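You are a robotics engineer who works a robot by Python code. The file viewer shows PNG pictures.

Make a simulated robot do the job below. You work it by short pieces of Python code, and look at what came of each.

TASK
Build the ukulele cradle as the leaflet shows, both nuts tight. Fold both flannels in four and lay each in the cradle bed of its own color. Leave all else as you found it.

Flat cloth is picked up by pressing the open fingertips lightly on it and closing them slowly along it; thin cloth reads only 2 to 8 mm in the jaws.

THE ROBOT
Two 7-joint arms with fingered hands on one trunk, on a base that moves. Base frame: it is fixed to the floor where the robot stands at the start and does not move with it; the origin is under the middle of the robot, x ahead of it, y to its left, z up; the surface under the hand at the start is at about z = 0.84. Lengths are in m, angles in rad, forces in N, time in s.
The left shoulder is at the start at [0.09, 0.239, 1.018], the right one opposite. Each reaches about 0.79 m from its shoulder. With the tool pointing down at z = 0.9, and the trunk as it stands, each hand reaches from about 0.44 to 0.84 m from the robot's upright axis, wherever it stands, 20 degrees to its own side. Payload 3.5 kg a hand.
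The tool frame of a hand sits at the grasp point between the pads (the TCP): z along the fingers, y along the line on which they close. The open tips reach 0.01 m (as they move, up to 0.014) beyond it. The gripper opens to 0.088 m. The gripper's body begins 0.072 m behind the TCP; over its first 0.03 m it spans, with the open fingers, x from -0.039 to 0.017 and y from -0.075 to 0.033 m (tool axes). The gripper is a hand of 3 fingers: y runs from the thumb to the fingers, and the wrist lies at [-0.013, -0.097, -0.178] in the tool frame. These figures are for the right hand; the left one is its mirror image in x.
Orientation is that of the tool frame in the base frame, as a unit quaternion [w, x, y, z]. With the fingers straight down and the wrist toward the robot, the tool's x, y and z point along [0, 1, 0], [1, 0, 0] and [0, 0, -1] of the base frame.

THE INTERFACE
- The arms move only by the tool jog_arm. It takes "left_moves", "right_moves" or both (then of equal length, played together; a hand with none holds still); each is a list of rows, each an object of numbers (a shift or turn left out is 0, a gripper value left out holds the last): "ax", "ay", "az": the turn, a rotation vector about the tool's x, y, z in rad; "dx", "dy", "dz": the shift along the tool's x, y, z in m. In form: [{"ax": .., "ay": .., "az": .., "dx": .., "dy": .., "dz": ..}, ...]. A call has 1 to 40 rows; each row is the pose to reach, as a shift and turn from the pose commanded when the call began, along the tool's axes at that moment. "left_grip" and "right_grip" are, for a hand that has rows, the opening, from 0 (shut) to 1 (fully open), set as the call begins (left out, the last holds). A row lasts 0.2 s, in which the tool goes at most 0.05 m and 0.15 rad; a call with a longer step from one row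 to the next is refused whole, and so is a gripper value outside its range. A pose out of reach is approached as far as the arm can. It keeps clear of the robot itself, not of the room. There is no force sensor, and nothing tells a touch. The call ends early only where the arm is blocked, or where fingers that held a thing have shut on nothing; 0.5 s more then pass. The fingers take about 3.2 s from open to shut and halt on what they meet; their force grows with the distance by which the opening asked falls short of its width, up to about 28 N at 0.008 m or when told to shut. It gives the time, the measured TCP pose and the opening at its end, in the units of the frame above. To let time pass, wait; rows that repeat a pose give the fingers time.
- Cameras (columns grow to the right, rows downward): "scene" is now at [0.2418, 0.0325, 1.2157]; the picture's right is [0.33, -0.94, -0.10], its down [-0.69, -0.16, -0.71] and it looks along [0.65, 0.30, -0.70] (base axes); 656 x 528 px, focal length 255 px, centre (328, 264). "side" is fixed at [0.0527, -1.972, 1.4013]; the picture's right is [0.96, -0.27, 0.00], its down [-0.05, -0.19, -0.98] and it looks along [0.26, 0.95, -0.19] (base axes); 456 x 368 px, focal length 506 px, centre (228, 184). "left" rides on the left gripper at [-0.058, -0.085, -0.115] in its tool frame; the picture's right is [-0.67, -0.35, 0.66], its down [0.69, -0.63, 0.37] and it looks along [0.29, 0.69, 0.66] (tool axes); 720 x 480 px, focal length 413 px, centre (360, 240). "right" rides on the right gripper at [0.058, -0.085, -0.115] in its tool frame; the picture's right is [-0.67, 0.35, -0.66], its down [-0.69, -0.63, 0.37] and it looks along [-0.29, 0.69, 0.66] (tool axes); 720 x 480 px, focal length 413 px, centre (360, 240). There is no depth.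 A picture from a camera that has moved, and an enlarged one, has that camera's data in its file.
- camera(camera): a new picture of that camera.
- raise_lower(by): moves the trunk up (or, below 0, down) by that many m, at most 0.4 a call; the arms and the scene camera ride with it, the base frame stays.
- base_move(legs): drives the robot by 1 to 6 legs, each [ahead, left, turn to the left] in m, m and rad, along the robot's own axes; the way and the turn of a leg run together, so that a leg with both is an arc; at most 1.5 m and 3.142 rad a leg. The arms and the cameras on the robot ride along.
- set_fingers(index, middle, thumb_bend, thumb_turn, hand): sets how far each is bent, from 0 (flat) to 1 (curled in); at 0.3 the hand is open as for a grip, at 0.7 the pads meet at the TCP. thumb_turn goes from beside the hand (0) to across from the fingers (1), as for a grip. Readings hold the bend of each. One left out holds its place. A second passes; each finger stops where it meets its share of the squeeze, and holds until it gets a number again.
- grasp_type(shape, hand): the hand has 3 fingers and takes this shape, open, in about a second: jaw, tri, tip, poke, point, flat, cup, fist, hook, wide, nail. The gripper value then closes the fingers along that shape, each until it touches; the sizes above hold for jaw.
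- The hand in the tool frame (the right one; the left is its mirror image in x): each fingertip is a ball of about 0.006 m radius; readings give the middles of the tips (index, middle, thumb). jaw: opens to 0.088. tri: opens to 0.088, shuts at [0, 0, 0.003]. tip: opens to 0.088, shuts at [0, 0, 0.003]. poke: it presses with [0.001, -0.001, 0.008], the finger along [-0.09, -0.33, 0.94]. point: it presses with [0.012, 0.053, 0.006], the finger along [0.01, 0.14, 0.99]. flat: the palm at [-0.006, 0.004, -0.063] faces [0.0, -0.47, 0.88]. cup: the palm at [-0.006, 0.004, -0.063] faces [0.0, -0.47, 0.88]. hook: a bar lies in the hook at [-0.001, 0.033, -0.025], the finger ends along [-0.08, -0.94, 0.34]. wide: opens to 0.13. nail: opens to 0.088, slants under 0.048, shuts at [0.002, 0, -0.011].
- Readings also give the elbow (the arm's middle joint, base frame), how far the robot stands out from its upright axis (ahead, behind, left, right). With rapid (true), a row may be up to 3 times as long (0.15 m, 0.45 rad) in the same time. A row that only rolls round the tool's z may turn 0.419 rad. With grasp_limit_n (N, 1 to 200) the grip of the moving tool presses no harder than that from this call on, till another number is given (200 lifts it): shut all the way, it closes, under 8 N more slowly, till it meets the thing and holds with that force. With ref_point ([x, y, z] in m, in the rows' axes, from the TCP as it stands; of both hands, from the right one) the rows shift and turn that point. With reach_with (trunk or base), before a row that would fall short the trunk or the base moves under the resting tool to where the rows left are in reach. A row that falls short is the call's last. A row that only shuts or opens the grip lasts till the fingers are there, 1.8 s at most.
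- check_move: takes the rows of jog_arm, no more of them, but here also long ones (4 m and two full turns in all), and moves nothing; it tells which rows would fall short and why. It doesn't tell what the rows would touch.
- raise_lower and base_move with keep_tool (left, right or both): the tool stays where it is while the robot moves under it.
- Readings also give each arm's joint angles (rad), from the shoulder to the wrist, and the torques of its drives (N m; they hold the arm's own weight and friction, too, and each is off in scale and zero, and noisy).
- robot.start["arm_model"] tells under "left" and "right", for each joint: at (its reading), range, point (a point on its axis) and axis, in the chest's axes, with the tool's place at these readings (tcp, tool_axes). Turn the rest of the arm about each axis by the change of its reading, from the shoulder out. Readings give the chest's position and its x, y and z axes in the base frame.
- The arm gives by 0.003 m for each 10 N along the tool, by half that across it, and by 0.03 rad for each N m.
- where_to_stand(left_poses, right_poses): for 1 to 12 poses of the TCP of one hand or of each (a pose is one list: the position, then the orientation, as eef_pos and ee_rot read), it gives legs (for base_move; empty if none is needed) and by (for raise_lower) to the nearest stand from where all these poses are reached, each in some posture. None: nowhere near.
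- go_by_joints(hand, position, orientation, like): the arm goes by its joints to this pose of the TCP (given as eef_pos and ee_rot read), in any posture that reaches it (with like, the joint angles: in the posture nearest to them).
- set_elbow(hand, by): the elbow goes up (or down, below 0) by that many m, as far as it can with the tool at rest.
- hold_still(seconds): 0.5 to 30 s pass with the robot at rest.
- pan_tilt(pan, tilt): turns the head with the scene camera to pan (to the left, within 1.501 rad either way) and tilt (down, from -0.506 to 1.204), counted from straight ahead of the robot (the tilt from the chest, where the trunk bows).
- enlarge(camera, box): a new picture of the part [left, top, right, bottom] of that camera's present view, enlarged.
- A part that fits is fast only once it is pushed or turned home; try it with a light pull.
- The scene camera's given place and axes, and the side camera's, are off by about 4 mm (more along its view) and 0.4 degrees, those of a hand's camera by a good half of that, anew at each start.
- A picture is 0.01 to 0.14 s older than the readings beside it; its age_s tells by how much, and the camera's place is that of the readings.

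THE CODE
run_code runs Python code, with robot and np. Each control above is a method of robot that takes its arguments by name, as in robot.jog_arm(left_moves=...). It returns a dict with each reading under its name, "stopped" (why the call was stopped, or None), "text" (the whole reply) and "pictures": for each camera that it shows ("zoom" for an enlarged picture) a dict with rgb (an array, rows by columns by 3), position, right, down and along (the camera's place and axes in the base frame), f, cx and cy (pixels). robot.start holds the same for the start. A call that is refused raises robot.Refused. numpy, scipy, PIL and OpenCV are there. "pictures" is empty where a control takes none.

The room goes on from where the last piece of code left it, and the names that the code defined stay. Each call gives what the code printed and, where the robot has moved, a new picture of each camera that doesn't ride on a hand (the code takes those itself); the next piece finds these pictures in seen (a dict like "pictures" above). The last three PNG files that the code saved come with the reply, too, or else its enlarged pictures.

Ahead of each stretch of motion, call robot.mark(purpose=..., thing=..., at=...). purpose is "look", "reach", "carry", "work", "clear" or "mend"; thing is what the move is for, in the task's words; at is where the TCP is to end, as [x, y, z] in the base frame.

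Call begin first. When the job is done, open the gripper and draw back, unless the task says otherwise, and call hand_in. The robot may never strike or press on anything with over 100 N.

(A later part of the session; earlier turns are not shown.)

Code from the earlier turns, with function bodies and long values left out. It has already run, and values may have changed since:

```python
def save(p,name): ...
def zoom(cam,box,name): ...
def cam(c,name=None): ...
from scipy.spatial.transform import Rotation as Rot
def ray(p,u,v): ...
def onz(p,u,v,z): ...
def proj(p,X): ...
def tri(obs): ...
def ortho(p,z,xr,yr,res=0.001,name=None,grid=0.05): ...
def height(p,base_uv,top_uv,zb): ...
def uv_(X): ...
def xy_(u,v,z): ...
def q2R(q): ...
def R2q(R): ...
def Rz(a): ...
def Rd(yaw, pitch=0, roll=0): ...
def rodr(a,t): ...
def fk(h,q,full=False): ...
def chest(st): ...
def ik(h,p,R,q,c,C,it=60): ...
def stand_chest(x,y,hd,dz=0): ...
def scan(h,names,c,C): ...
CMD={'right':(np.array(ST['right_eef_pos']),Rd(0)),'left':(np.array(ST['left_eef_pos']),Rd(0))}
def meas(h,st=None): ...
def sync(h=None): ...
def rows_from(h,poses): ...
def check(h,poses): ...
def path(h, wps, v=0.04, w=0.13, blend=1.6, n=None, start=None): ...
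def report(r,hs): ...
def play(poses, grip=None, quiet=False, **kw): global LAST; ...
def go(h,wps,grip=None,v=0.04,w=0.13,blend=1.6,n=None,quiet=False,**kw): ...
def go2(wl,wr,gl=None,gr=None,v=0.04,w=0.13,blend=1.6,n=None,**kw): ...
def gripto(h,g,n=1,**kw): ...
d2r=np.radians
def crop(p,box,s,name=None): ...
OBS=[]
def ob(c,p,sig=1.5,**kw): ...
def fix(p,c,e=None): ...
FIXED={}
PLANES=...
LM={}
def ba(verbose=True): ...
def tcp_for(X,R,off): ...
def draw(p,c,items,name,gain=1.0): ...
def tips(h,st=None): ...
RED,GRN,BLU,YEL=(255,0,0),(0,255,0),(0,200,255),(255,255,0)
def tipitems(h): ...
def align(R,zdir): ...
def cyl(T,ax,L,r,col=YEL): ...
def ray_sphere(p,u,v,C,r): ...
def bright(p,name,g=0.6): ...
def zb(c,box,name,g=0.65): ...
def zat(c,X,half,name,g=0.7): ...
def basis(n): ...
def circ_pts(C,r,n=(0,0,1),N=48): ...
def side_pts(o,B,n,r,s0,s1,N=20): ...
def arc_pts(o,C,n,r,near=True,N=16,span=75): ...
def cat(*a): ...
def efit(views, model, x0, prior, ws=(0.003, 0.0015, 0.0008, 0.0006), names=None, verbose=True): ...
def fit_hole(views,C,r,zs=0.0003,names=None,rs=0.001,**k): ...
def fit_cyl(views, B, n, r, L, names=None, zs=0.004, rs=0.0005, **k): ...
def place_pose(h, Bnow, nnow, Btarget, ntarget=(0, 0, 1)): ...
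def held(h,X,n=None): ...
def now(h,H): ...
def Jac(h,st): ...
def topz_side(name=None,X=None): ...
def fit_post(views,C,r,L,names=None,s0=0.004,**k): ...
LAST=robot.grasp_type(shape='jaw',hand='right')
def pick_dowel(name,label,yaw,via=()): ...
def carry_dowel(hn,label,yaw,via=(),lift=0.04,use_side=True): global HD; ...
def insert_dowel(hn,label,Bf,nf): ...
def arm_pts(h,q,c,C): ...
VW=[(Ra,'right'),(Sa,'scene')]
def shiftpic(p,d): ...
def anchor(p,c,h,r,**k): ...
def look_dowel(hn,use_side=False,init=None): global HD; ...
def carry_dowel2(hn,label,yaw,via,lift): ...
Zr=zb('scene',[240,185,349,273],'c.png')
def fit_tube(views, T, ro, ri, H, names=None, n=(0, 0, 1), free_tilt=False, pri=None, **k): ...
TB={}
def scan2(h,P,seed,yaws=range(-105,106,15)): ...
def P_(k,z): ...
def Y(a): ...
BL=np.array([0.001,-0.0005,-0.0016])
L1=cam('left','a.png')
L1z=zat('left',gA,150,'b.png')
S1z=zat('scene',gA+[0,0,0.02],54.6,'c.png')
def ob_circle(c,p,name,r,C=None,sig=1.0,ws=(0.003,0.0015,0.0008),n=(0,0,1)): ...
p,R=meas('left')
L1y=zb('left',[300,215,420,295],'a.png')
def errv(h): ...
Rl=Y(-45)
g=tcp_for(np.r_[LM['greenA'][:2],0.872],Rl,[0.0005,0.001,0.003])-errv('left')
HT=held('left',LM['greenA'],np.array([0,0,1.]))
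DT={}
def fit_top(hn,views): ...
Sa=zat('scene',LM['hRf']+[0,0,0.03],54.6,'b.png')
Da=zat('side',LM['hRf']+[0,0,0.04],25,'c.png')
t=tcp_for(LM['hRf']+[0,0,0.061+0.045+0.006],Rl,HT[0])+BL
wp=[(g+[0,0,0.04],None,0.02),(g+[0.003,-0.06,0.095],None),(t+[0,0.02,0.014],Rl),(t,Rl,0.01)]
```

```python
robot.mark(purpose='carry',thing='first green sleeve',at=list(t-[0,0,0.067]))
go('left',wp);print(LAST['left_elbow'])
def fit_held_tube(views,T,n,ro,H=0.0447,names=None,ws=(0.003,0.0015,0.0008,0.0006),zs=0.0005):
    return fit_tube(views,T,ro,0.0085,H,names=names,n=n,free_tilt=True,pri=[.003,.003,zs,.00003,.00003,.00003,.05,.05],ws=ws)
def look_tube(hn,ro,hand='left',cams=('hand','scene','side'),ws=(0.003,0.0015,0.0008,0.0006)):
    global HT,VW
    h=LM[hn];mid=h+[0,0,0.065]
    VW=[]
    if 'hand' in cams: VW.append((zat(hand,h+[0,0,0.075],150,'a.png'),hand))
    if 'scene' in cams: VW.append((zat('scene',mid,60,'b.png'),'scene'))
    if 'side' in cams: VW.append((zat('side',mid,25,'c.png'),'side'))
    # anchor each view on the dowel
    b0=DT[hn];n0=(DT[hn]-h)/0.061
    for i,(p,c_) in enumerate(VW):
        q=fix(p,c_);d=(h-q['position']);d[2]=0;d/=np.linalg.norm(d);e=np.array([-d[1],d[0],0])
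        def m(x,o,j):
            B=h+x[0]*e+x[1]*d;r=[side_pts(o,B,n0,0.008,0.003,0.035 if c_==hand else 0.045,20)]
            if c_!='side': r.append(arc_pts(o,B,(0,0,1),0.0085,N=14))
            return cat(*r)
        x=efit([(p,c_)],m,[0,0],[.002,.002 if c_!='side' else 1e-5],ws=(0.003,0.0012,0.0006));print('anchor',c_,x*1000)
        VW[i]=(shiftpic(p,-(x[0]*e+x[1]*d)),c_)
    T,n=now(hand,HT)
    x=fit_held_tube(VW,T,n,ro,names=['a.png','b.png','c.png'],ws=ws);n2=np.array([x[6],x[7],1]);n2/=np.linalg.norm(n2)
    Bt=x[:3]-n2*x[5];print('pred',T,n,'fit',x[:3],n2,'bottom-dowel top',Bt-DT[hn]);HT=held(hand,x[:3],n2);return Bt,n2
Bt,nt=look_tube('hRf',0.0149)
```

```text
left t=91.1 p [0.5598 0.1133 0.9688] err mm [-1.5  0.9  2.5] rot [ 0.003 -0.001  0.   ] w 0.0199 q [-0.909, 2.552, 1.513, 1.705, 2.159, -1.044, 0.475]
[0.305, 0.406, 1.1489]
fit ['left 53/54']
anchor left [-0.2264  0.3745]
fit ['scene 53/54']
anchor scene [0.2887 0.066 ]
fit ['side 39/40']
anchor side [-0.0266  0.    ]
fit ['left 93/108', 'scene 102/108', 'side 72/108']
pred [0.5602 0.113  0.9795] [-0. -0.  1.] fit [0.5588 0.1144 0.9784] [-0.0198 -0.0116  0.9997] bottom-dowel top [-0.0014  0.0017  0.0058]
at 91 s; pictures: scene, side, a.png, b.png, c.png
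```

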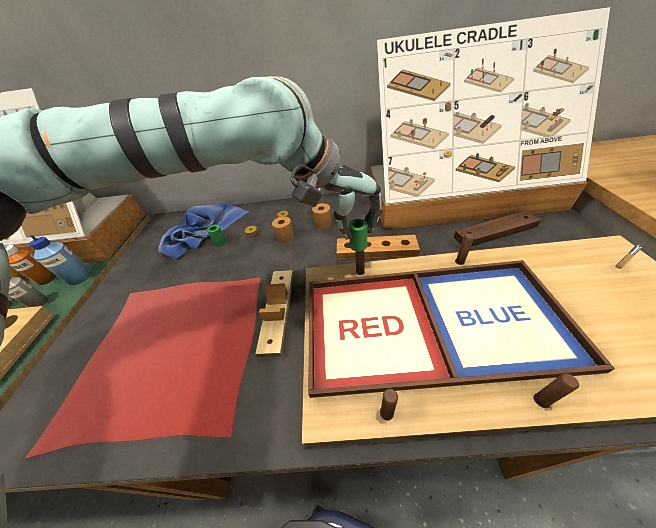

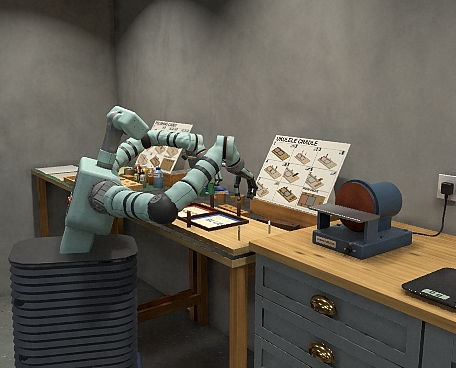

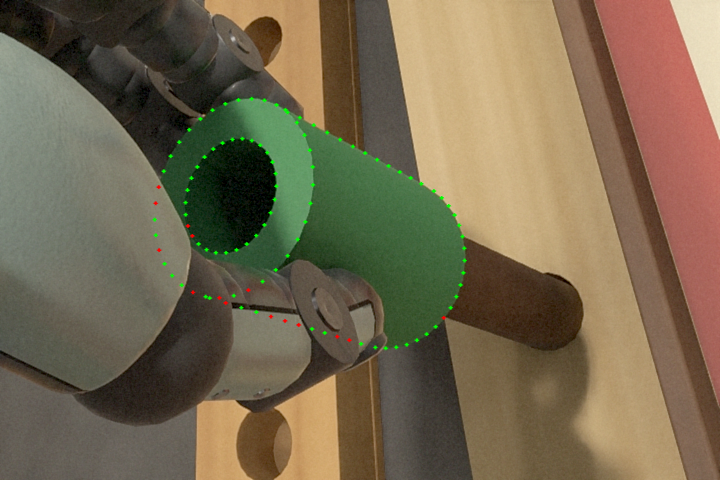

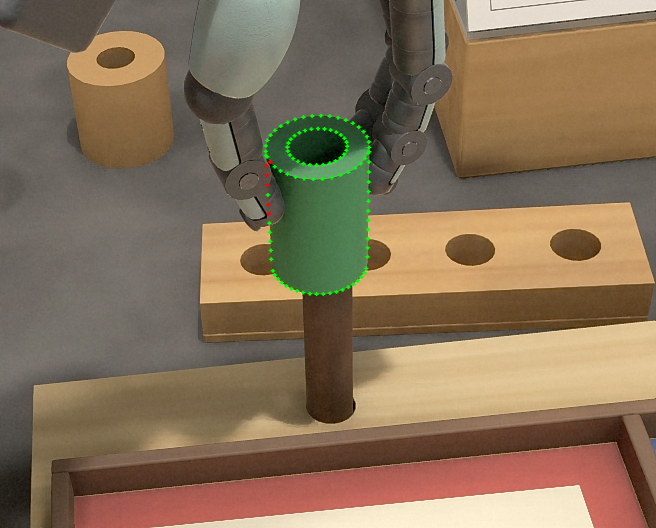

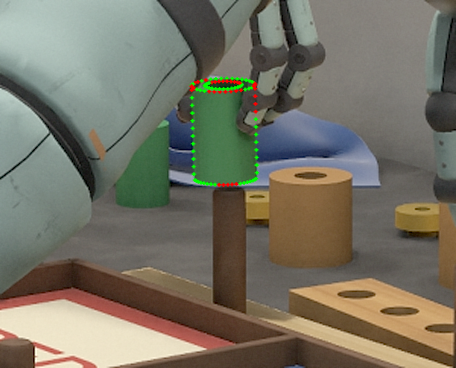

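```python
def put_tube(hn,label,Bt,nt,hand='left'):
    h=LM[hn];p1,R1_=place_pose(hand,Bt,nt,DT[hn]+[0,0,0.002]);d=h-DT[hn]
    wp=[(p1,R1_,0.003),(p1+[0,0,-0.012]+d*[.2,.2,0],None,0.005),(p1+d+[0,0,-0.003],None,0.01)]
    ps=path(hand,wp);txt=check(hand,ps);assert txt.startswith('every'),txt
    robot.mark(purpose='carry',thing=label,at=list(ps[-1][0]))
    play({hand:ps[:5]});print(now(hand,HT))
    if abs(errv(hand)[2])>0.0045: print('held up');return None
    play({hand:ps[5:]});T,n=now(hand,HT);print('top',T,n,LAST[hand+'_joint torques']);return T
T=put_tube('hRf','first green sleeve',Bt,nt)
zat('left',LM['hRf']+[0,0,0.03],150,'a.png');zat('scene',LM['hRf']+[0,0,0.03],54.6,'b.png');print(LAST['left_elbow'])
```

```text
Traceback (most recent call last):
  File "code53", line 10, in <module>
    T=put_tube('hRf','first green sleeve',Bt,nt)
  File "code53", line 5, in put_tube
    ps=path(hand,wp);txt=check(hand,ps);assert txt.startswith('every'),txt
                                               ~~~~~~~~~~~~~~^^^^^^^^^
AssertionError: left hand would fall short: row 5, 6, 7, 8, 9, 10, 11 (row 5: joint 2 at its end (1 is at the shoulder); short by 0.007 m and 0.0 rad; another posture of the arm reaches the last pose; with reach_with the robot looks for a place from which the rows are in reach)
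left fingertips at the last pose, as now bent (base frame): [[0.568, 0.097, 0.897], [0.579, 0.108, 0.898], [0.548, 0.126, 0.898]]
at 91 s; pictures: scene, side
```

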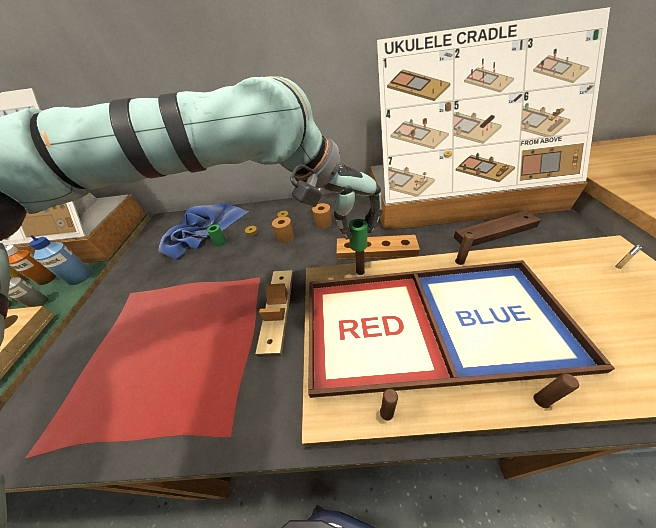

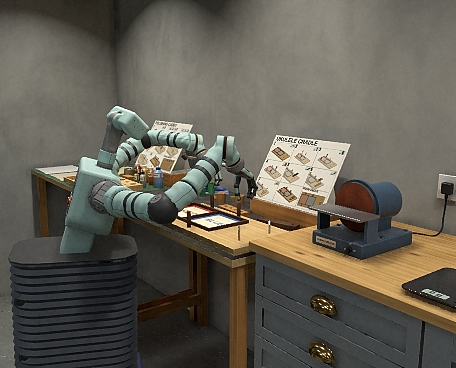

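```python
hn='hRf';h=LM[hn]
p1,R1_=place_pose('left',Bt,nt,DT[hn]+[0,0,0.004])
for a in (-15,-25,-35,-45):
    D=Rz(d2r(a));p2=DT[hn]+D@(p1-DT[hn]-BL)+BL;R2_=D@R1_
    ps=path('left',[(p2,R2_),(p2+[0,0,-0.067],None,0.01)]);print(a,check('left',ps).split('\n')[0])
    q=LAST['left_joint angles']
    for p_,R_ in ps: q,e=ik('left',p_,R_,q,*chest(LAST))
    print(q,e)
```

```text
-15 left hand would fall short: row 2, 3, 4, 5, 6, 7, 8, 9, 10, 11 (row 2: joint 2 at its end (1 is at the shoulder); short by 0.003 m and 0.052 rad; another posture of the arm reaches the last pose; with reach_with the robot looks for a place from which the rows are in reach)
[-1.1219  2.5356  1.5413  1.7079  2.2226 -0.9041  0.0545] 0.13330841789250078
-25 left hand would fall short: row 3, 4, 5, 6, 7, 8, 9, 10, 11, 12 (row 3: joint 2 at its end (1 is at the shoulder); short by 0.003 m and 0.122 rad; another posture of the arm reaches the last pose; with reach_with the robot looks for a place from which the rows are in reach)
[-1.1219  2.5356  1.5221  1.6617  2.4105 -0.939  -0.2351] 0.13201245421427232
-35 left hand would fall short: row 3, 4, 5, 6, 7, 8, 9, 10, 11, 12, 13, 14 (row 3: joint 2 at its end (1 is at the shoulder); short by 0.002 m and 0.122 rad; another posture of the arm reaches the last pose; with reach_with the robot looks for a place from which the rows are in reach)
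[-1.1219  2.5356  1.5124  1.6236  2.5688 -1.0066 -0.4789] 0.13191061185118372
-45 left hand would fall short: row 3, 4, 5, 6, 7, 8, 9, 10, 11, 12, 13, 14, 15 (row 3: joint 2 at its end (1 is at the shoulder); short by 0.002 m and 0.122 rad; another posture of the arm reaches the last pose; with reach_with the robot looks for a place from which the rows are in reach)
[-1.028   2.5356  1.3707  1.5909  2.8323 -1.076  -0.7922] 0.04901639166742821
at 91 s; pictures: scene, side
```

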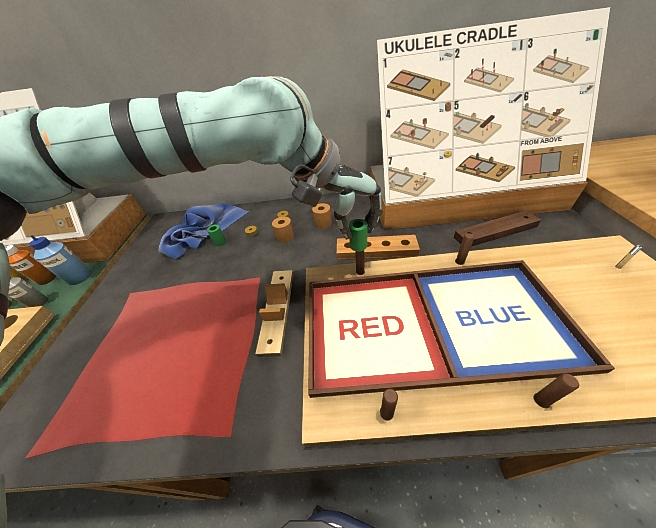

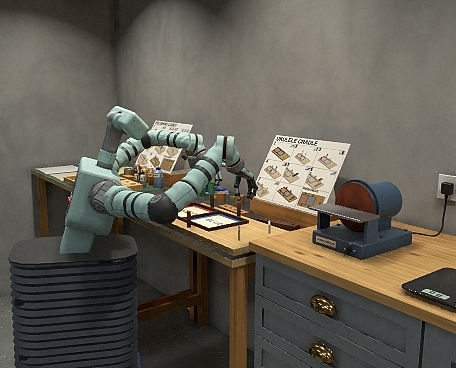

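```python
robot.mark(purpose='carry',thing='first green sleeve',at=[0.561,0.113,0.902])
pl0=meas('left');pr0=meas('right')
LAST=robot.raise_lower(by=-0.05,keep_tool='both');print(LAST['text'])
print(meas('left')[0]-pl0[0],meas('right')[0]-pr0[0])
def resync(h,e=(-0.001,0,0.0016)):
    p,R=meas(h);CMD[h]=(p-np.array(e),R)
resync('left');resync('right')
Bt,nt=look_tube('hRf',0.0149)
p1,R1_=place_pose('left',Bt,nt,DT[hn]+[0,0,0.002]);print(check('left',path('left',[(p1,R1_),(p1+[0,0,-0.065],None,0.01)])))
```

```text
time_s: 92.6
left_eef_pos: [0.56, 0.1141, 0.9694]
left_ee_rot: [0.0, 0.924, 0.383, 0.001]
left_grip_width: 0.0199
left_shape: jaw
left_bend: [0.61, 0.62, 0.59, 1.0]
left_fingertips: [[-0.0058, 0.0148, 0.0035], [0.0091, 0.0151, 0.0024], [-0.0002, -0.0204, 0.0029]]
left_joint angles: [-0.716, 2.491, 1.602, 1.712, 2.281, -1.257, 0.574]
left_joint torques: [8.85, -0.83, 5.37, -2.58, -0.11, 0.41, -0.05]
left_elbow: [0.318, 0.413, 1.099]
right_eef_pos: [0.5587, -0.3611, 1.0218]
right_ee_rot: [0.001, 0.537, 0.844, 0.0]
right_grip_width: 0.0362
right_shape: jaw
right_bend: [0.54, 0.54, 0.51, 1.0]
right_fingertips: [[0.0045, 0.0237, 0.0024], [-0.0109, 0.0233, 0.0028], [0.0005, -0.0248, 0.0016]]
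right_joint angles: [1.449, 1.571, -0.227, 1.644, 2.379, -2.032, 0.782]
right_joint torques: [6.65, 5.8, 4.08, 0.11, -0.07, 0.2, -0.09]
right_elbow: [0.28, -0.504, 1.008]
trunk travel left (down, up): [-0.061, 0.393]
robot x, y, heading: [0.0021, -0.0023, 0.004]
stands out: [0.62, 0.24, 0.48, 0.57]
chest position: [0.0939, -0.0006, 0.9611]
chest axes: [[0.9172, 0.0003, -0.3985], [0.0, 1.0, 0.0007], [0.3985, -0.0006, 0.9172]]
head pan, tilt: [0.349, 0.487]
[0.0002 0.0008 0.0006] [ 0.0002 -0.0004  0.001 ]
fit ['left 52/54']
anchor left [-0.2895  0.2511]
fit ['scene 54/54']
anchor scene [ 0.259  -0.1948]
fit ['side 40/40']
anchor side [-0.0135  0.    ]
fit ['left 92/108', 'scene 104/108', 'side 48/108']
pred [0.559  0.1152 0.979 ] [-0.0206 -0.0097  0.9997] fit [0.5591 0.1153 0.9791] [-0.0216 -0.0112  0.9997] bottom-dowel top [-0.001   0.0026  0.0065]
every row is in reach
left fingertips at the last pose, as now bent (base frame): [[0.568, 0.097, 0.896], [0.579, 0.107, 0.896], [0.548, 0.126, 0.897]]
at 93 s; pictures: scene, side, a.png, b.png, c.png
```

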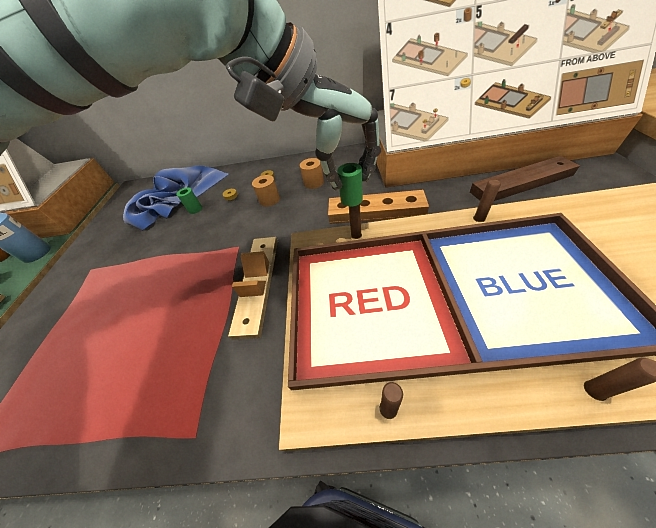

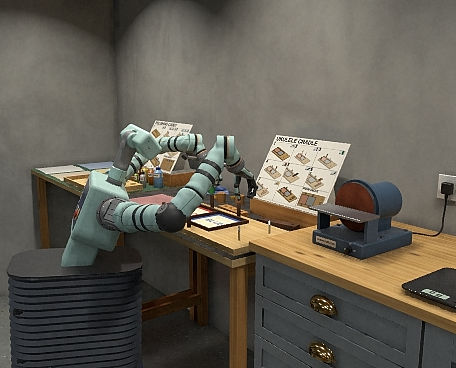

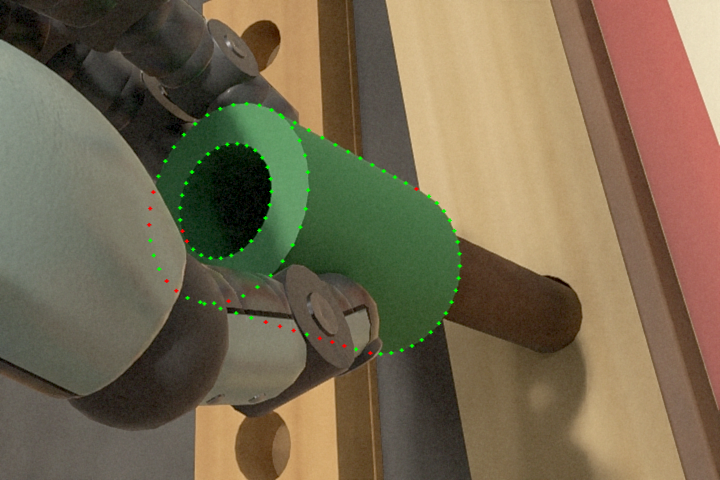

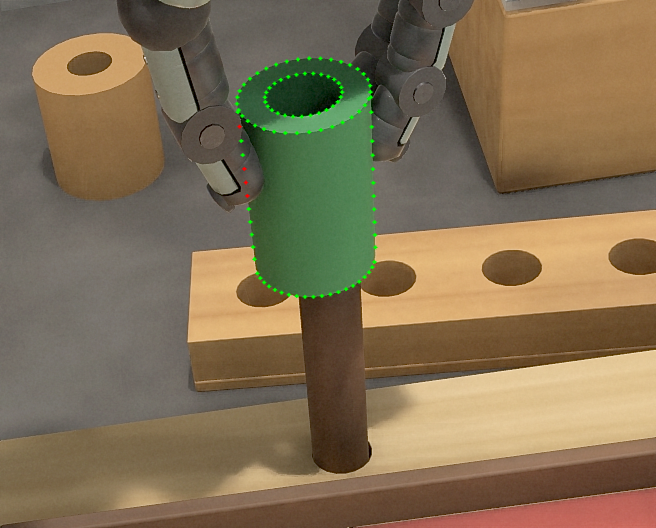

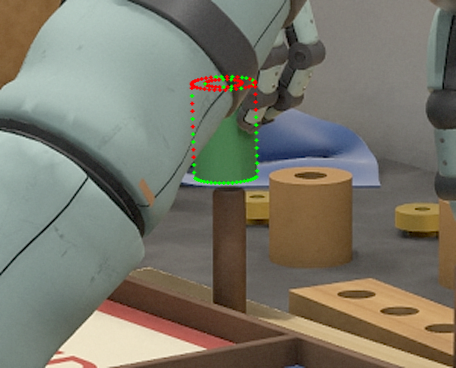

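```python
T=put_tube('hRf','first green sleeve',Bt,nt)
zat('left',LM['hRf']+[0,0,0.03],150,'a.png');zat('scene',LM['hRf']+[0,0,0.03],54.6,'b.png');print(LAST['left_elbow'])
```

```text
left t=94.0 p [0.5611 0.1112 0.951 ] err mm [-1.6 -0.5  0.9] rot [-0.001  0.003 -0.   ] w 0.0187 q [-0.747, 2.494, 1.583, 1.726, 2.265, -1.204, 0.562]
(array([0.5604, 0.1126, 0.9607]), array([0.0035, 0.0014, 1.    ]))
left t=95.4 p [0.5605 0.1109 0.9016] err mm [-1.9 -0.4  2.3] rot [-0.002  0.001  0.   ] w 0.0192 q [-0.81, 2.482, 1.518, 1.812, 2.133, -1.052, 0.559]
top [0.5598 0.1123 0.9113] [0.0009 0.0024 1.    ] [7.91, -0.92, 4.8, -2.48, 0.06, 0.03, -0.07]
[0.324, 0.419, 1.082]
at 95 s; pictures: scene, side, a.png, b.png
```

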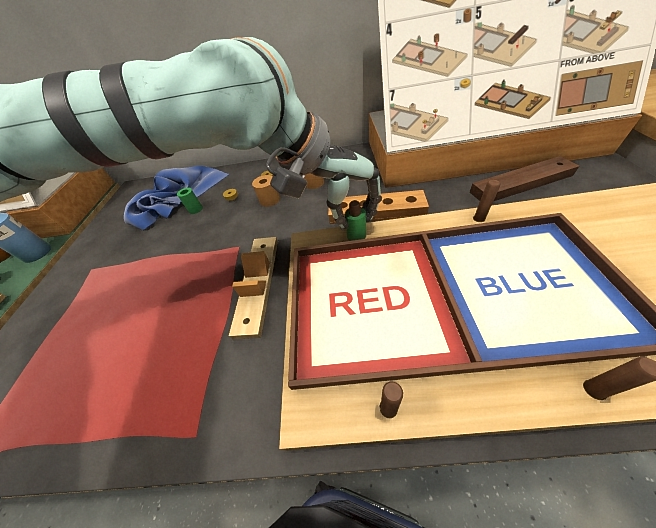

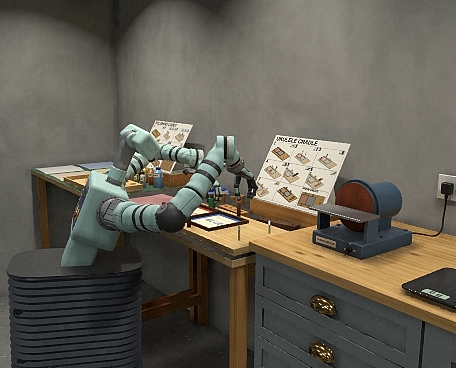

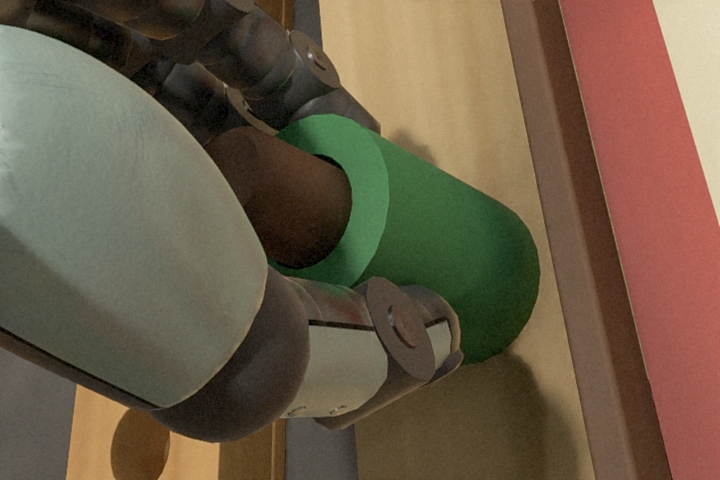

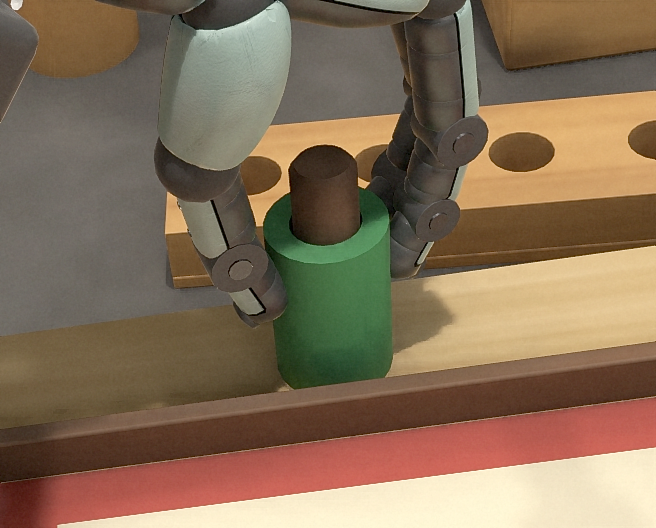

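```python
p=CMD['left'][0]
robot.mark(purpose='clear',thing='first green sleeve',at=list(p+[0,0,0.06]))
gripto('left',0.55,n=2,quiet=True)
robot.mark(purpose='reach',thing='second green sleeve',at=list(np.r_[LM['greenB'][:2],0.875]))
go('left',[(p+[0,0,0.05],None,0.02),((0.48,0.38,0.97),Y(-35))])
LAST=robot.raise_lower(by=0.05);resync('left');resync('right');print(meas('left')[0],meas('right')[0],LAST['left_joint angles'],LAST['trunk travel left (down, up)'])
c,C=chest(LAST)
pt=np.r_[LM['greenB'][:2],0.945]+[-0.005,0,0]
q0=np.array(LAST['left_joint angles'])
for sd in ([1.6,1.2,-0.6,1.3,1.9,-1.7,0.3],[1.9,1.1,-1.0,1.3,1.7,-1.6,0.5]):
    qt,e=ik('left',pt,Y(-40),sd,c,C);print(qt,e)
    for s in np.linspace(0,1,7):
        q=q0+(qt-q0)*s;p_,R_=fk('left',q);print(c+C@p_,(C@R_)[:,2],arm_pts('left',q,c,C)[3])
```

```text
left t=100.4 p [0.4787 0.3797 0.9709] err mm [-1.3 -0.3  0.9] rot [-0.     0.004  0.   ] w 0.0499 q [-0.794, 1.777, 1.653, 1.829, 2.519, -1.545, 0.262]
[0.4802 0.3792 1.0198] [ 0.5594 -0.3598  1.0694] [-0.091, 1.833, 0.822, 1.787, 2.491, -1.501, 0.23] [-0.111, 0.343]
[ 1.1697  1.4616 -0.4115  1.1257  2.3722 -1.7345 -0.1922] 5.837203457824022e-06
[0.477  0.3786 1.0224] [ 0.0038 -0.004  -1.    ] [0.1483 0.5262 1.0976]
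[0.4926 0.4213 1.0185] [ 0.0361 -0.0256 -0.9991] [0.1512 0.5313 1.0782]
[0.5085 0.4546 1.0063] [ 0.0513 -0.0468 -0.9976] [0.1619 0.5336 1.0589]
[0.5267 0.4767 0.9887] [ 0.051  -0.0618 -0.9968] [0.18   0.5325 1.0422]
[0.5479 0.4873 0.9698] [ 0.0386 -0.0635 -0.9973] [0.2042 0.5274 1.0305]
[0.5715 0.4879 0.9539] [ 0.0193 -0.0449 -0.9988] [0.2327 0.518  1.0257]
[0.5959 0.4816 0.945 ] [ 0. -0. -1.] [0.2628 0.5042 1.029 ]
[ 1.3587  1.5744 -0.8088  1.1379  2.5199 -1.5594 -0.3184] 4.7646800962074475e-05
[0.477  0.3786 1.0224] [ 0.0038 -0.004  -1.    ] [0.1483 0.5262 1.0976]
[0.4946 0.4135 1.0123] [ 0.0169 -0.0396 -0.9991] [0.154  0.5298 1.0824]
[0.5129 0.4407 0.9967] [ 0.0218 -0.0693 -0.9974] [0.166  0.5312 1.0683]
[0.5326 0.4594 0.9786] [ 0.0192 -0.0863 -0.9961] [0.1837 0.5298 1.0575]
[0.5537 0.4705 0.9614] [ 0.0114 -0.0838 -0.9965] [0.2055 0.5251 1.052 ]
[0.5752 0.4767 0.949 ] [ 0.0031 -0.0562 -0.9985] [0.2294 0.5171 1.0534]
[0.5958 0.4816 0.945 ] [ 0.  0. -1.] [0.253  0.506  1.0624]
at 102 s; pictures: scene, side
```

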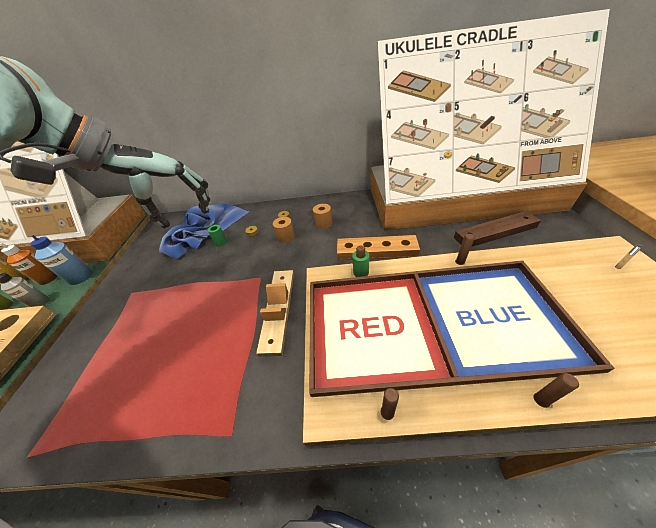

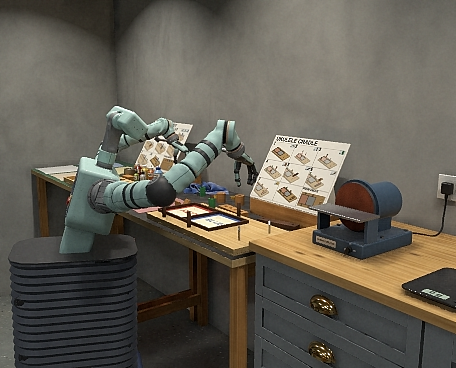

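```python
Rl=Y(-25);pt=np.r_[LM['greenB'][:2],0.935]
qt,e=ik('left',pt,Rl,[1.5,1.3,-0.7,1.2,2.0,-1.7,0.3],c,C);print(qt,e)
for s in np.linspace(0,1,6):
    q=q0+(qt-q0)*s;p_,R_=fk('left',q);print(c+C@p_,(C@R_)[:,2])
LAST=robot.go_by_joints(hand='left',position=[float(v) for v in pt],orientation=R2q(Rl),like=[float(v) for v in qt])
print(LAST['stopped'],meas('left')[0],LAST['left_joint angles'],LAST['left_elbow'],LAST['time_s'])
CMD['left']=(pt.copy(),Rl);print(errv('left'),Rot.from_matrix(meas('left')[1]@Rl.T).as_rotvec())
La=zat('left',LM['greenB']+[0,0,-0.01],150,'a.png');Sa=zat('scene',LM['greenB'],54.6,'b.png')
x=fit_held_tube([(La,'left'),(Sa,'scene')],LM['greenB'],(0,0,1),0.0149,names=['a.png','b.png']);print(x,LM['greenB'])
```

```text
[ 1.1191  1.5598 -0.5105  1.2805  2.2348 -1.4567  0.0022] 6.004656884716028e-05
[0.477  0.3786 1.0224] [ 0.0038 -0.004  -1.    ]
[0.4991 0.4186 1.0113] [ 0.0303 -0.036  -0.9989]
[0.5219 0.4493 0.993 ] [ 0.0406 -0.0593 -0.9975]
[0.5467 0.469  0.9709] [ 0.0358 -0.0664 -0.9972]
[0.5734 0.4787 0.9499] [ 0.02   -0.0491 -0.9986]
[0.6009 0.4816 0.935 ] [ 0.0001  0.     -1.    ]
None [0.6009 0.4813 0.9347] [1.094, 1.567, -0.48, 1.299, 2.232, -1.461, 0.017] [0.237, 0.515, 1.042] 103.8
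[ 0.     -0.0003 -0.0003] [-0.0011  0.0017  0.0044]
fit ['left 105/108', 'scene 108/108']
[ 0.6007  0.4824  0.8856  0.015   0.0086  0.0449 -0.0054  0.0005] [0.6009 0.4816 0.8856]
at 104 s; pictures: scene, side, a.png, b.png
```

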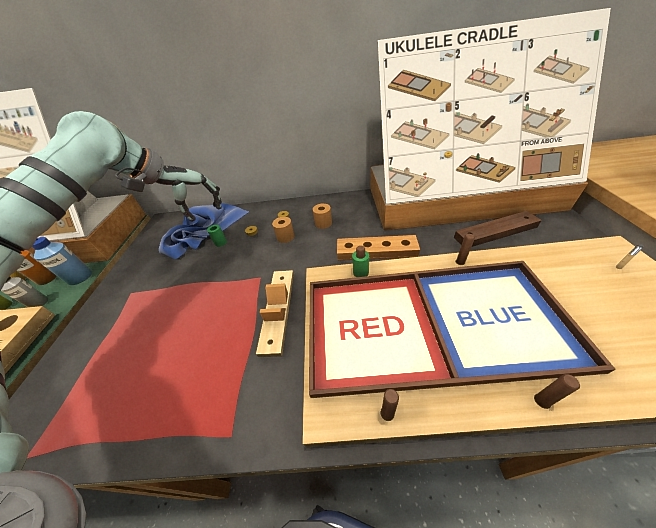

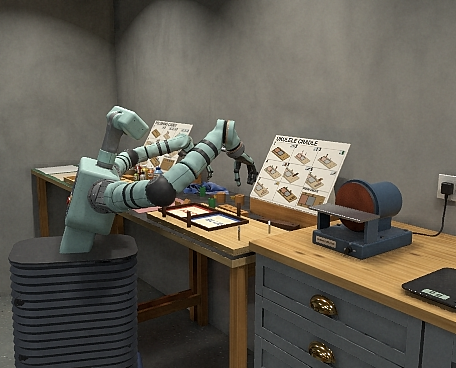

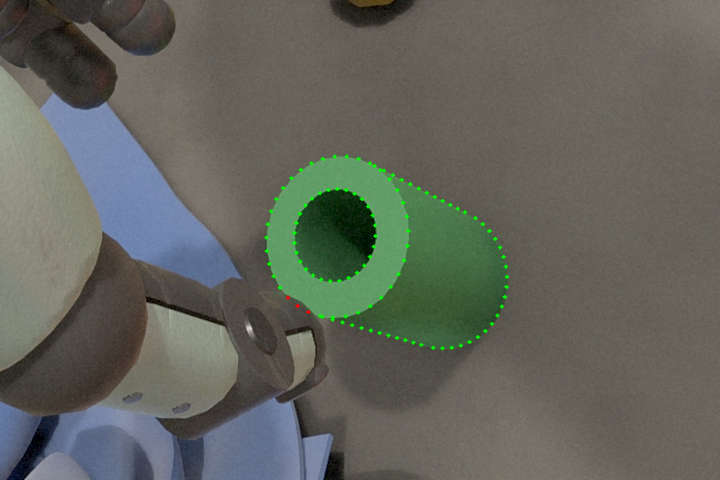

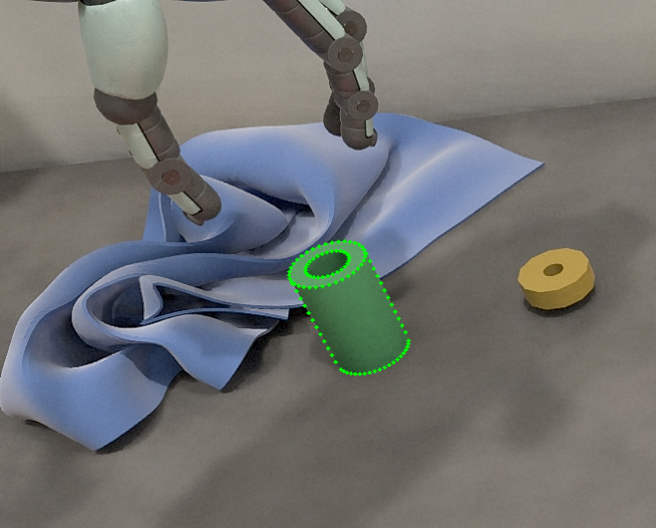

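```python
def grab_tube(T,label,Rl,g0=0.5,F=6):
    g=tcp_for(np.r_[T[:2],0.872],Rl,[0.0005,0.001,0.003])-errv('left')
    robot.mark(purpose='reach',thing=label,at=list(g))
    go('left',[(g+[0,0,0.025],Rl,0.02),(g,Rl,0.012)],grip=g0)
    gripto('left',0,grasp_limit_n=F);print(LAST['left_fingertips'])
    return held('left',T,np.array([0,0,1.]))
HT=grab_tube(x[:3],'second green sleeve',Rl)
for hn in ('hRn','hBn','hBf'):
    Sa=zat('scene',LM[hn]+[0,0,0.03],54.6,'b.png');Da=zat('side',LM[hn]+[0,0,0.04],25,'c.png')
    h=LM[hn];b,n=fit_post([(Sa,'scene'),(Da,'side')],h,0.008,0.056,ws=(0.003,0.001,0.0006),names=['b.png',hn+'.png']);DT[hn]=b+n*0.061;print(hn,b-h,n)
def tube_route(hn,yaw,via):
    R=Y(yaw);p=CMD['left'][0]
    t=tcp_for(DT[hn]+[0,0,0.0447+0.006],R,HT[0])+BL
    wp=[(p+[0,0,0.05],None,0.02),*via,(t+[0,0,0.016],R),(t,R,0.01)]
    ps=path('left',wp);ps2=ps+[(t-[0,0,z],R) for z in (0.02,0.04,0.07)]
    print(yaw,len(ps),check('left',ps2).split('\n')[0])
    q=LAST['left_joint angles'];cc=chest(LAST)
    for p_,R_ in ps2: q,e=ik('left',p_,R_,q,*cc)
    print(q,e,arm_pts('left',q,*cc)[3]);return wp,t
for yy in (-65,-80,-90): tube_route('hRn',yy,[((0.56,0.38,0.985),Y(-35))])
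```

```text
left t=105.3 p [0.5997 0.4823 0.8751] err mm [ 0.2 -0.4 -0.2] rot [0.    0.    0.004] w 0.0442 q [0.932, 1.546, -0.457, 1.344, 2.173, -1.288, -0.072]
left t=106.8 p [0.5998 0.4822 0.8752] err mm [ 0.3 -0.5 -0.1] rot [-0.001  0.002  0.004] w 0.0226 q [0.932, 1.545, -0.457, 1.342, 2.173, -1.288, -0.072]
[[-0.0052, 0.0152, 0.0029], [0.0093, 0.0146, 0.0023], [0.0004, -0.0222, 0.0014]]
fit ['scene 47/48', 'side 36/48']
hRn [ 0.0004 -0.0004  0.    ] [ 0.0028 -0.002   1.    ]
fit ['scene 48/48', 'side 47/48']
hBn [ 0.0009 -0.0003  0.    ] [ 0.0014 -0.0052  1.    ]
fit ['scene 48/48', 'side 47/48']
hBf [ 0.0003 -0.0007  0.    ] [-0.0007 -0.0015  1.    ]
-65 20 left hand would fall short: row 23 (row 23: joint 4, 6 at its end (1 is at the shoulder); short by 0.021 m and 0.0 rad; the last pose is in reach with the trunk moved by -0.05 m; with reach_with the robot looks for a place from which the rows are in reach)
[ 1.1582  0.3317 -0.4054  2.4833  2.3673 -2.8323  1.7933] 0.03200591652824276 [0.3668 0.264  0.8404]
-80 20 every row is in reach
[ 1.351   0.8001 -0.6442  2.4833  1.9511 -1.7675  0.9757] 0.00017946559929297144 [0.3833 0.3704 0.9392]
-90 20 every row is in reach
[ 1.4768  0.9424 -0.7967  2.4339  1.9868 -1.4689  0.6433] 1.1670082788580158e-05 [0.3812 0.393  0.9864]
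at 107 s; pictures: scene, side, c.png, b.png, hBf.png
```

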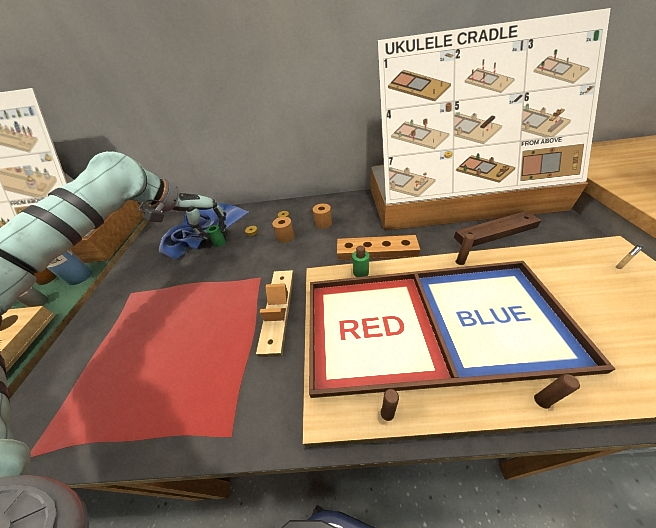

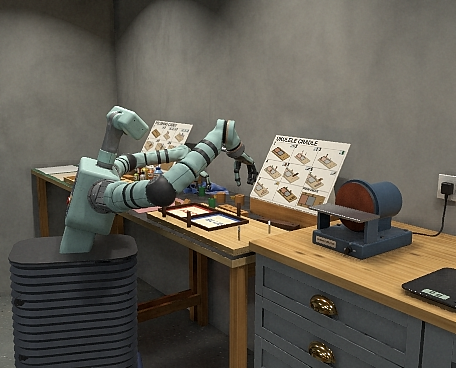

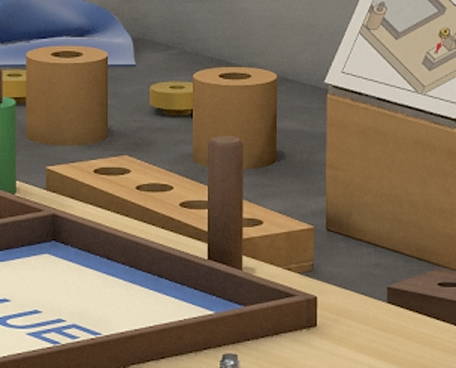

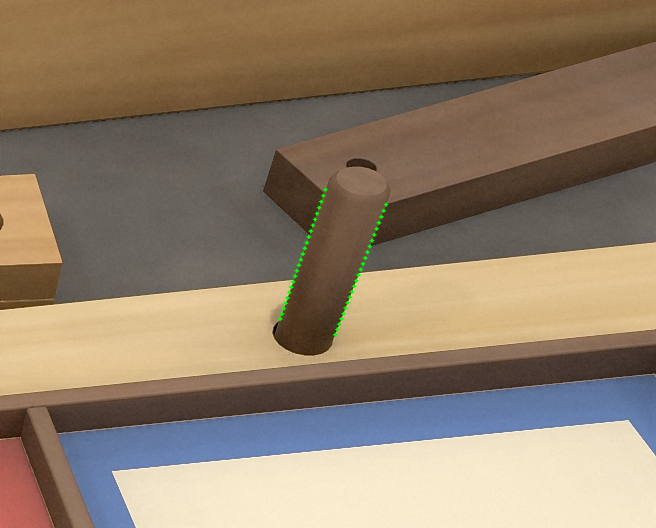

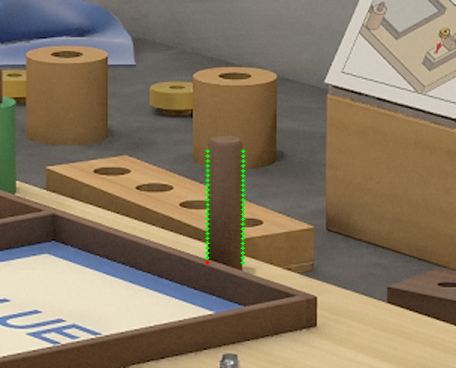

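```python
wp,t=tube_route('hRn',-97,[((0.56,0.38,0.985),Y(-38))])
robot.mark(purpose='carry',thing='second green sleeve',at=list(t-[0,0,0.067]))
go('left',wp);print(LAST['left_elbow'])
Bt,nt=look_tube('hRn',0.0149)
```

```text
-97 20 every row is in reach
[ 1.4601  0.9218 -0.7808  2.3901  2.0712 -1.4855  0.4873] 1.0268299690267674e-05 [0.3823 0.3896 0.9799]
left t=111.8 p [0.3382 0.0247 0.9662] err mm [ 0.1  0.4 -0. ] rot [-0.002  0.002  0.   ] w 0.0211 q [1.663, 0.972, -0.716, 2.327, 2.309, -1.513, 0.525]
[0.387, 0.386, 1.04]
fit ['left 53/54']
anchor left [-0.9285  1.9953]
fit ['scene 43/54']
anchor scene [-0.2002  0.0071]
fit ['side 33/40']
anchor side [-0.2707 -0.    ]
fit ['left 91/108', 'scene 97/108', 'side 9/108']
pred [0.3386 0.024  0.9766] [0.0006 0.0032 1.    ] fit [0.3378 0.0267 0.9758] [-0.0117 -0.0026  0.9999] bottom-dowel top [0.0008 0.0028 0.0035]
at 112 s; pictures: scene, side, a.png, b.png, c.png
```

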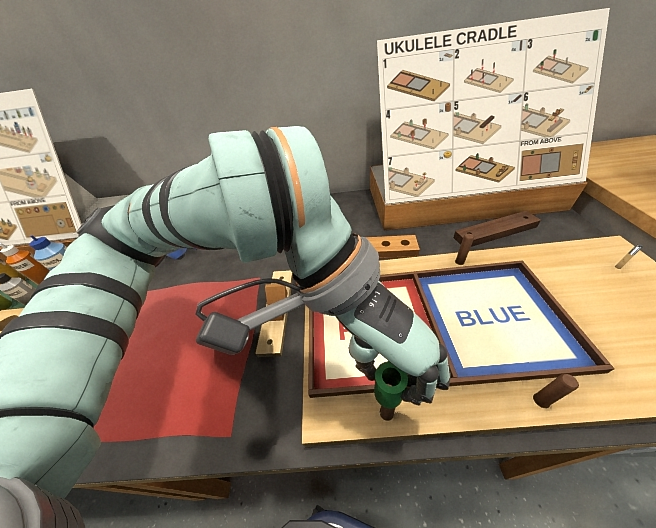

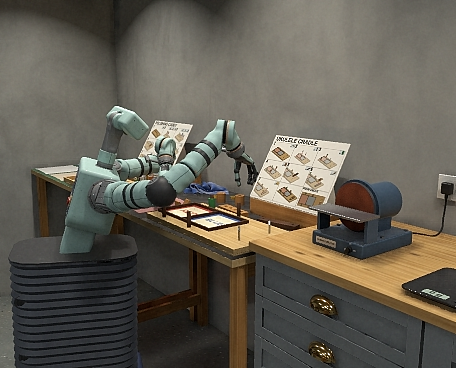

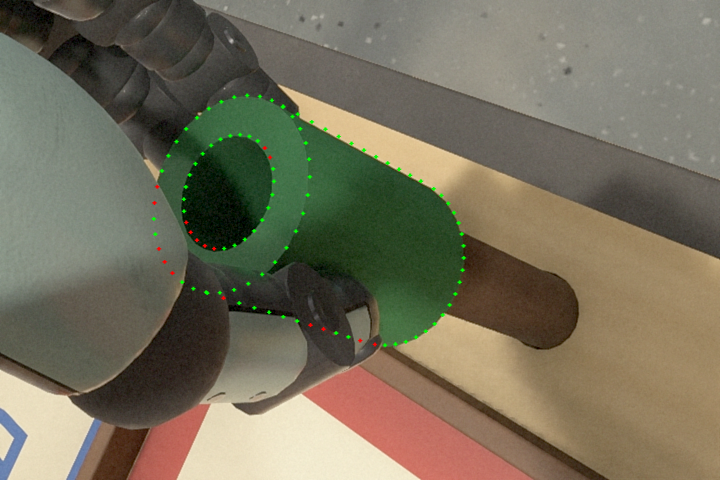

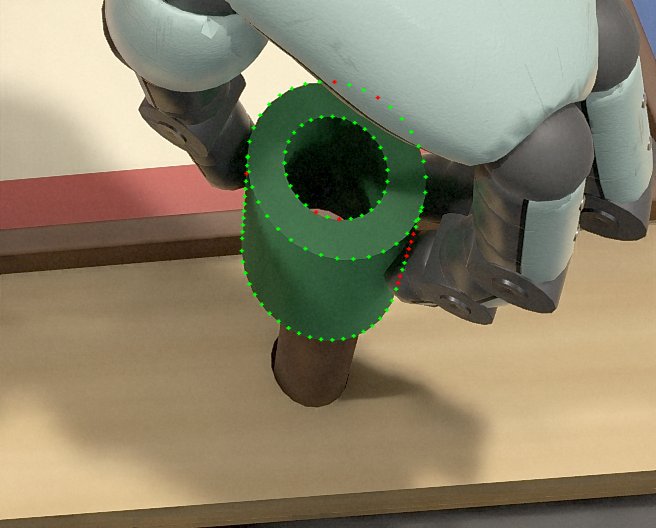

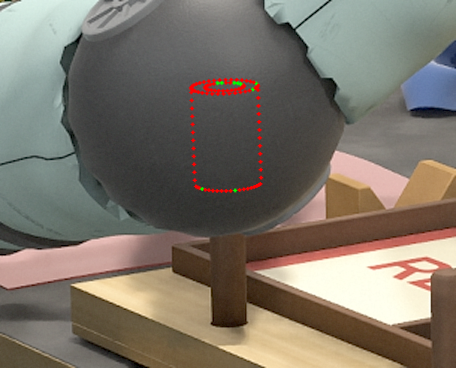

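```python
T=put_tube('hRn','second green sleeve',Bt,nt)
zat('left',LM['hRn']+[0,0,0.03],150,'c.png');print(LAST['left_elbow'])
assert T is not None and T[2]<0.913
p=CMD['left'][0]
robot.mark(purpose='clear',thing='second green sleeve',at=list(p+[0,0,0.06]))
gripto('left',0.55,n=2,quiet=True)
Rl=Y(-25);T1=LM['roll1']
robot.mark(purpose='reach',thing='first brown roller',at=list(np.r_[T1[:2],0.875]))
wp=[(p+[0,0,0.055],None,0.02),(np.r_[T1[:2],0.96]+[-0.03,-0.03,0],Y(-30)),(np.r_[T1[:2],0.925],Rl,0.02)]
print(check('left',path('left',wp)).split('\n')[0])
go('left',wp,grip=0.72)
La=zat('left',T1+[0,0,-0.01],170,'a.png');Sa=zat('scene',T1,54.6,'b.png')
x=fit_held_tube([(La,'left'),(Sa,'scene')],T1,(0,0,1),0.0219,names=['a.png','b.png']);print(x,T1)
```

```text
left t=113.4 p [0.3374 0.0221 0.9478] err mm [-0.1  0.3 -0.5] rot [-0.001 -0.001  0.   ] w 0.0211 q [1.618, 0.956, -0.737, 2.346, 2.25, -1.492, 0.52]
(array([0.3371, 0.0241, 0.9574]), array([-0.0036, -0.0011,  1.    ]))
left t=114.9 p [0.3369 0.022  0.9015] err mm [-0.3 -0.1  0.8] rot [-0.001 -0.001 -0.002] w 0.0211 q [1.496, 0.935, -0.791, 2.395, 2.091, -1.457, 0.492]
top [0.3366 0.024  0.9111] [-0.0036 -0.001   1.    ] [9.82, 3.18, 4.26, -0.93, 0.16, 0.15, -0.01]
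[0.382, 0.39, 0.991]
every row is in reach
left t=121.1 p [0.656  0.3262 0.9253] err mm [-0.5 -0.   0.3] rot [0.002 0.004 0.002] w 0.0638 q [1.37, 1.3, -0.668, 1.457, 1.92, -1.464, 0.443]
fit ['left 102/108', 'scene 108/108']
[ 0.6563  0.3261  0.8858  0.0219  0.0086  0.0448 -0.002  -0.0008] [0.6565 0.3262 0.8856]
at 121 s; pictures: scene, side, c.png, a.png, b.png
```

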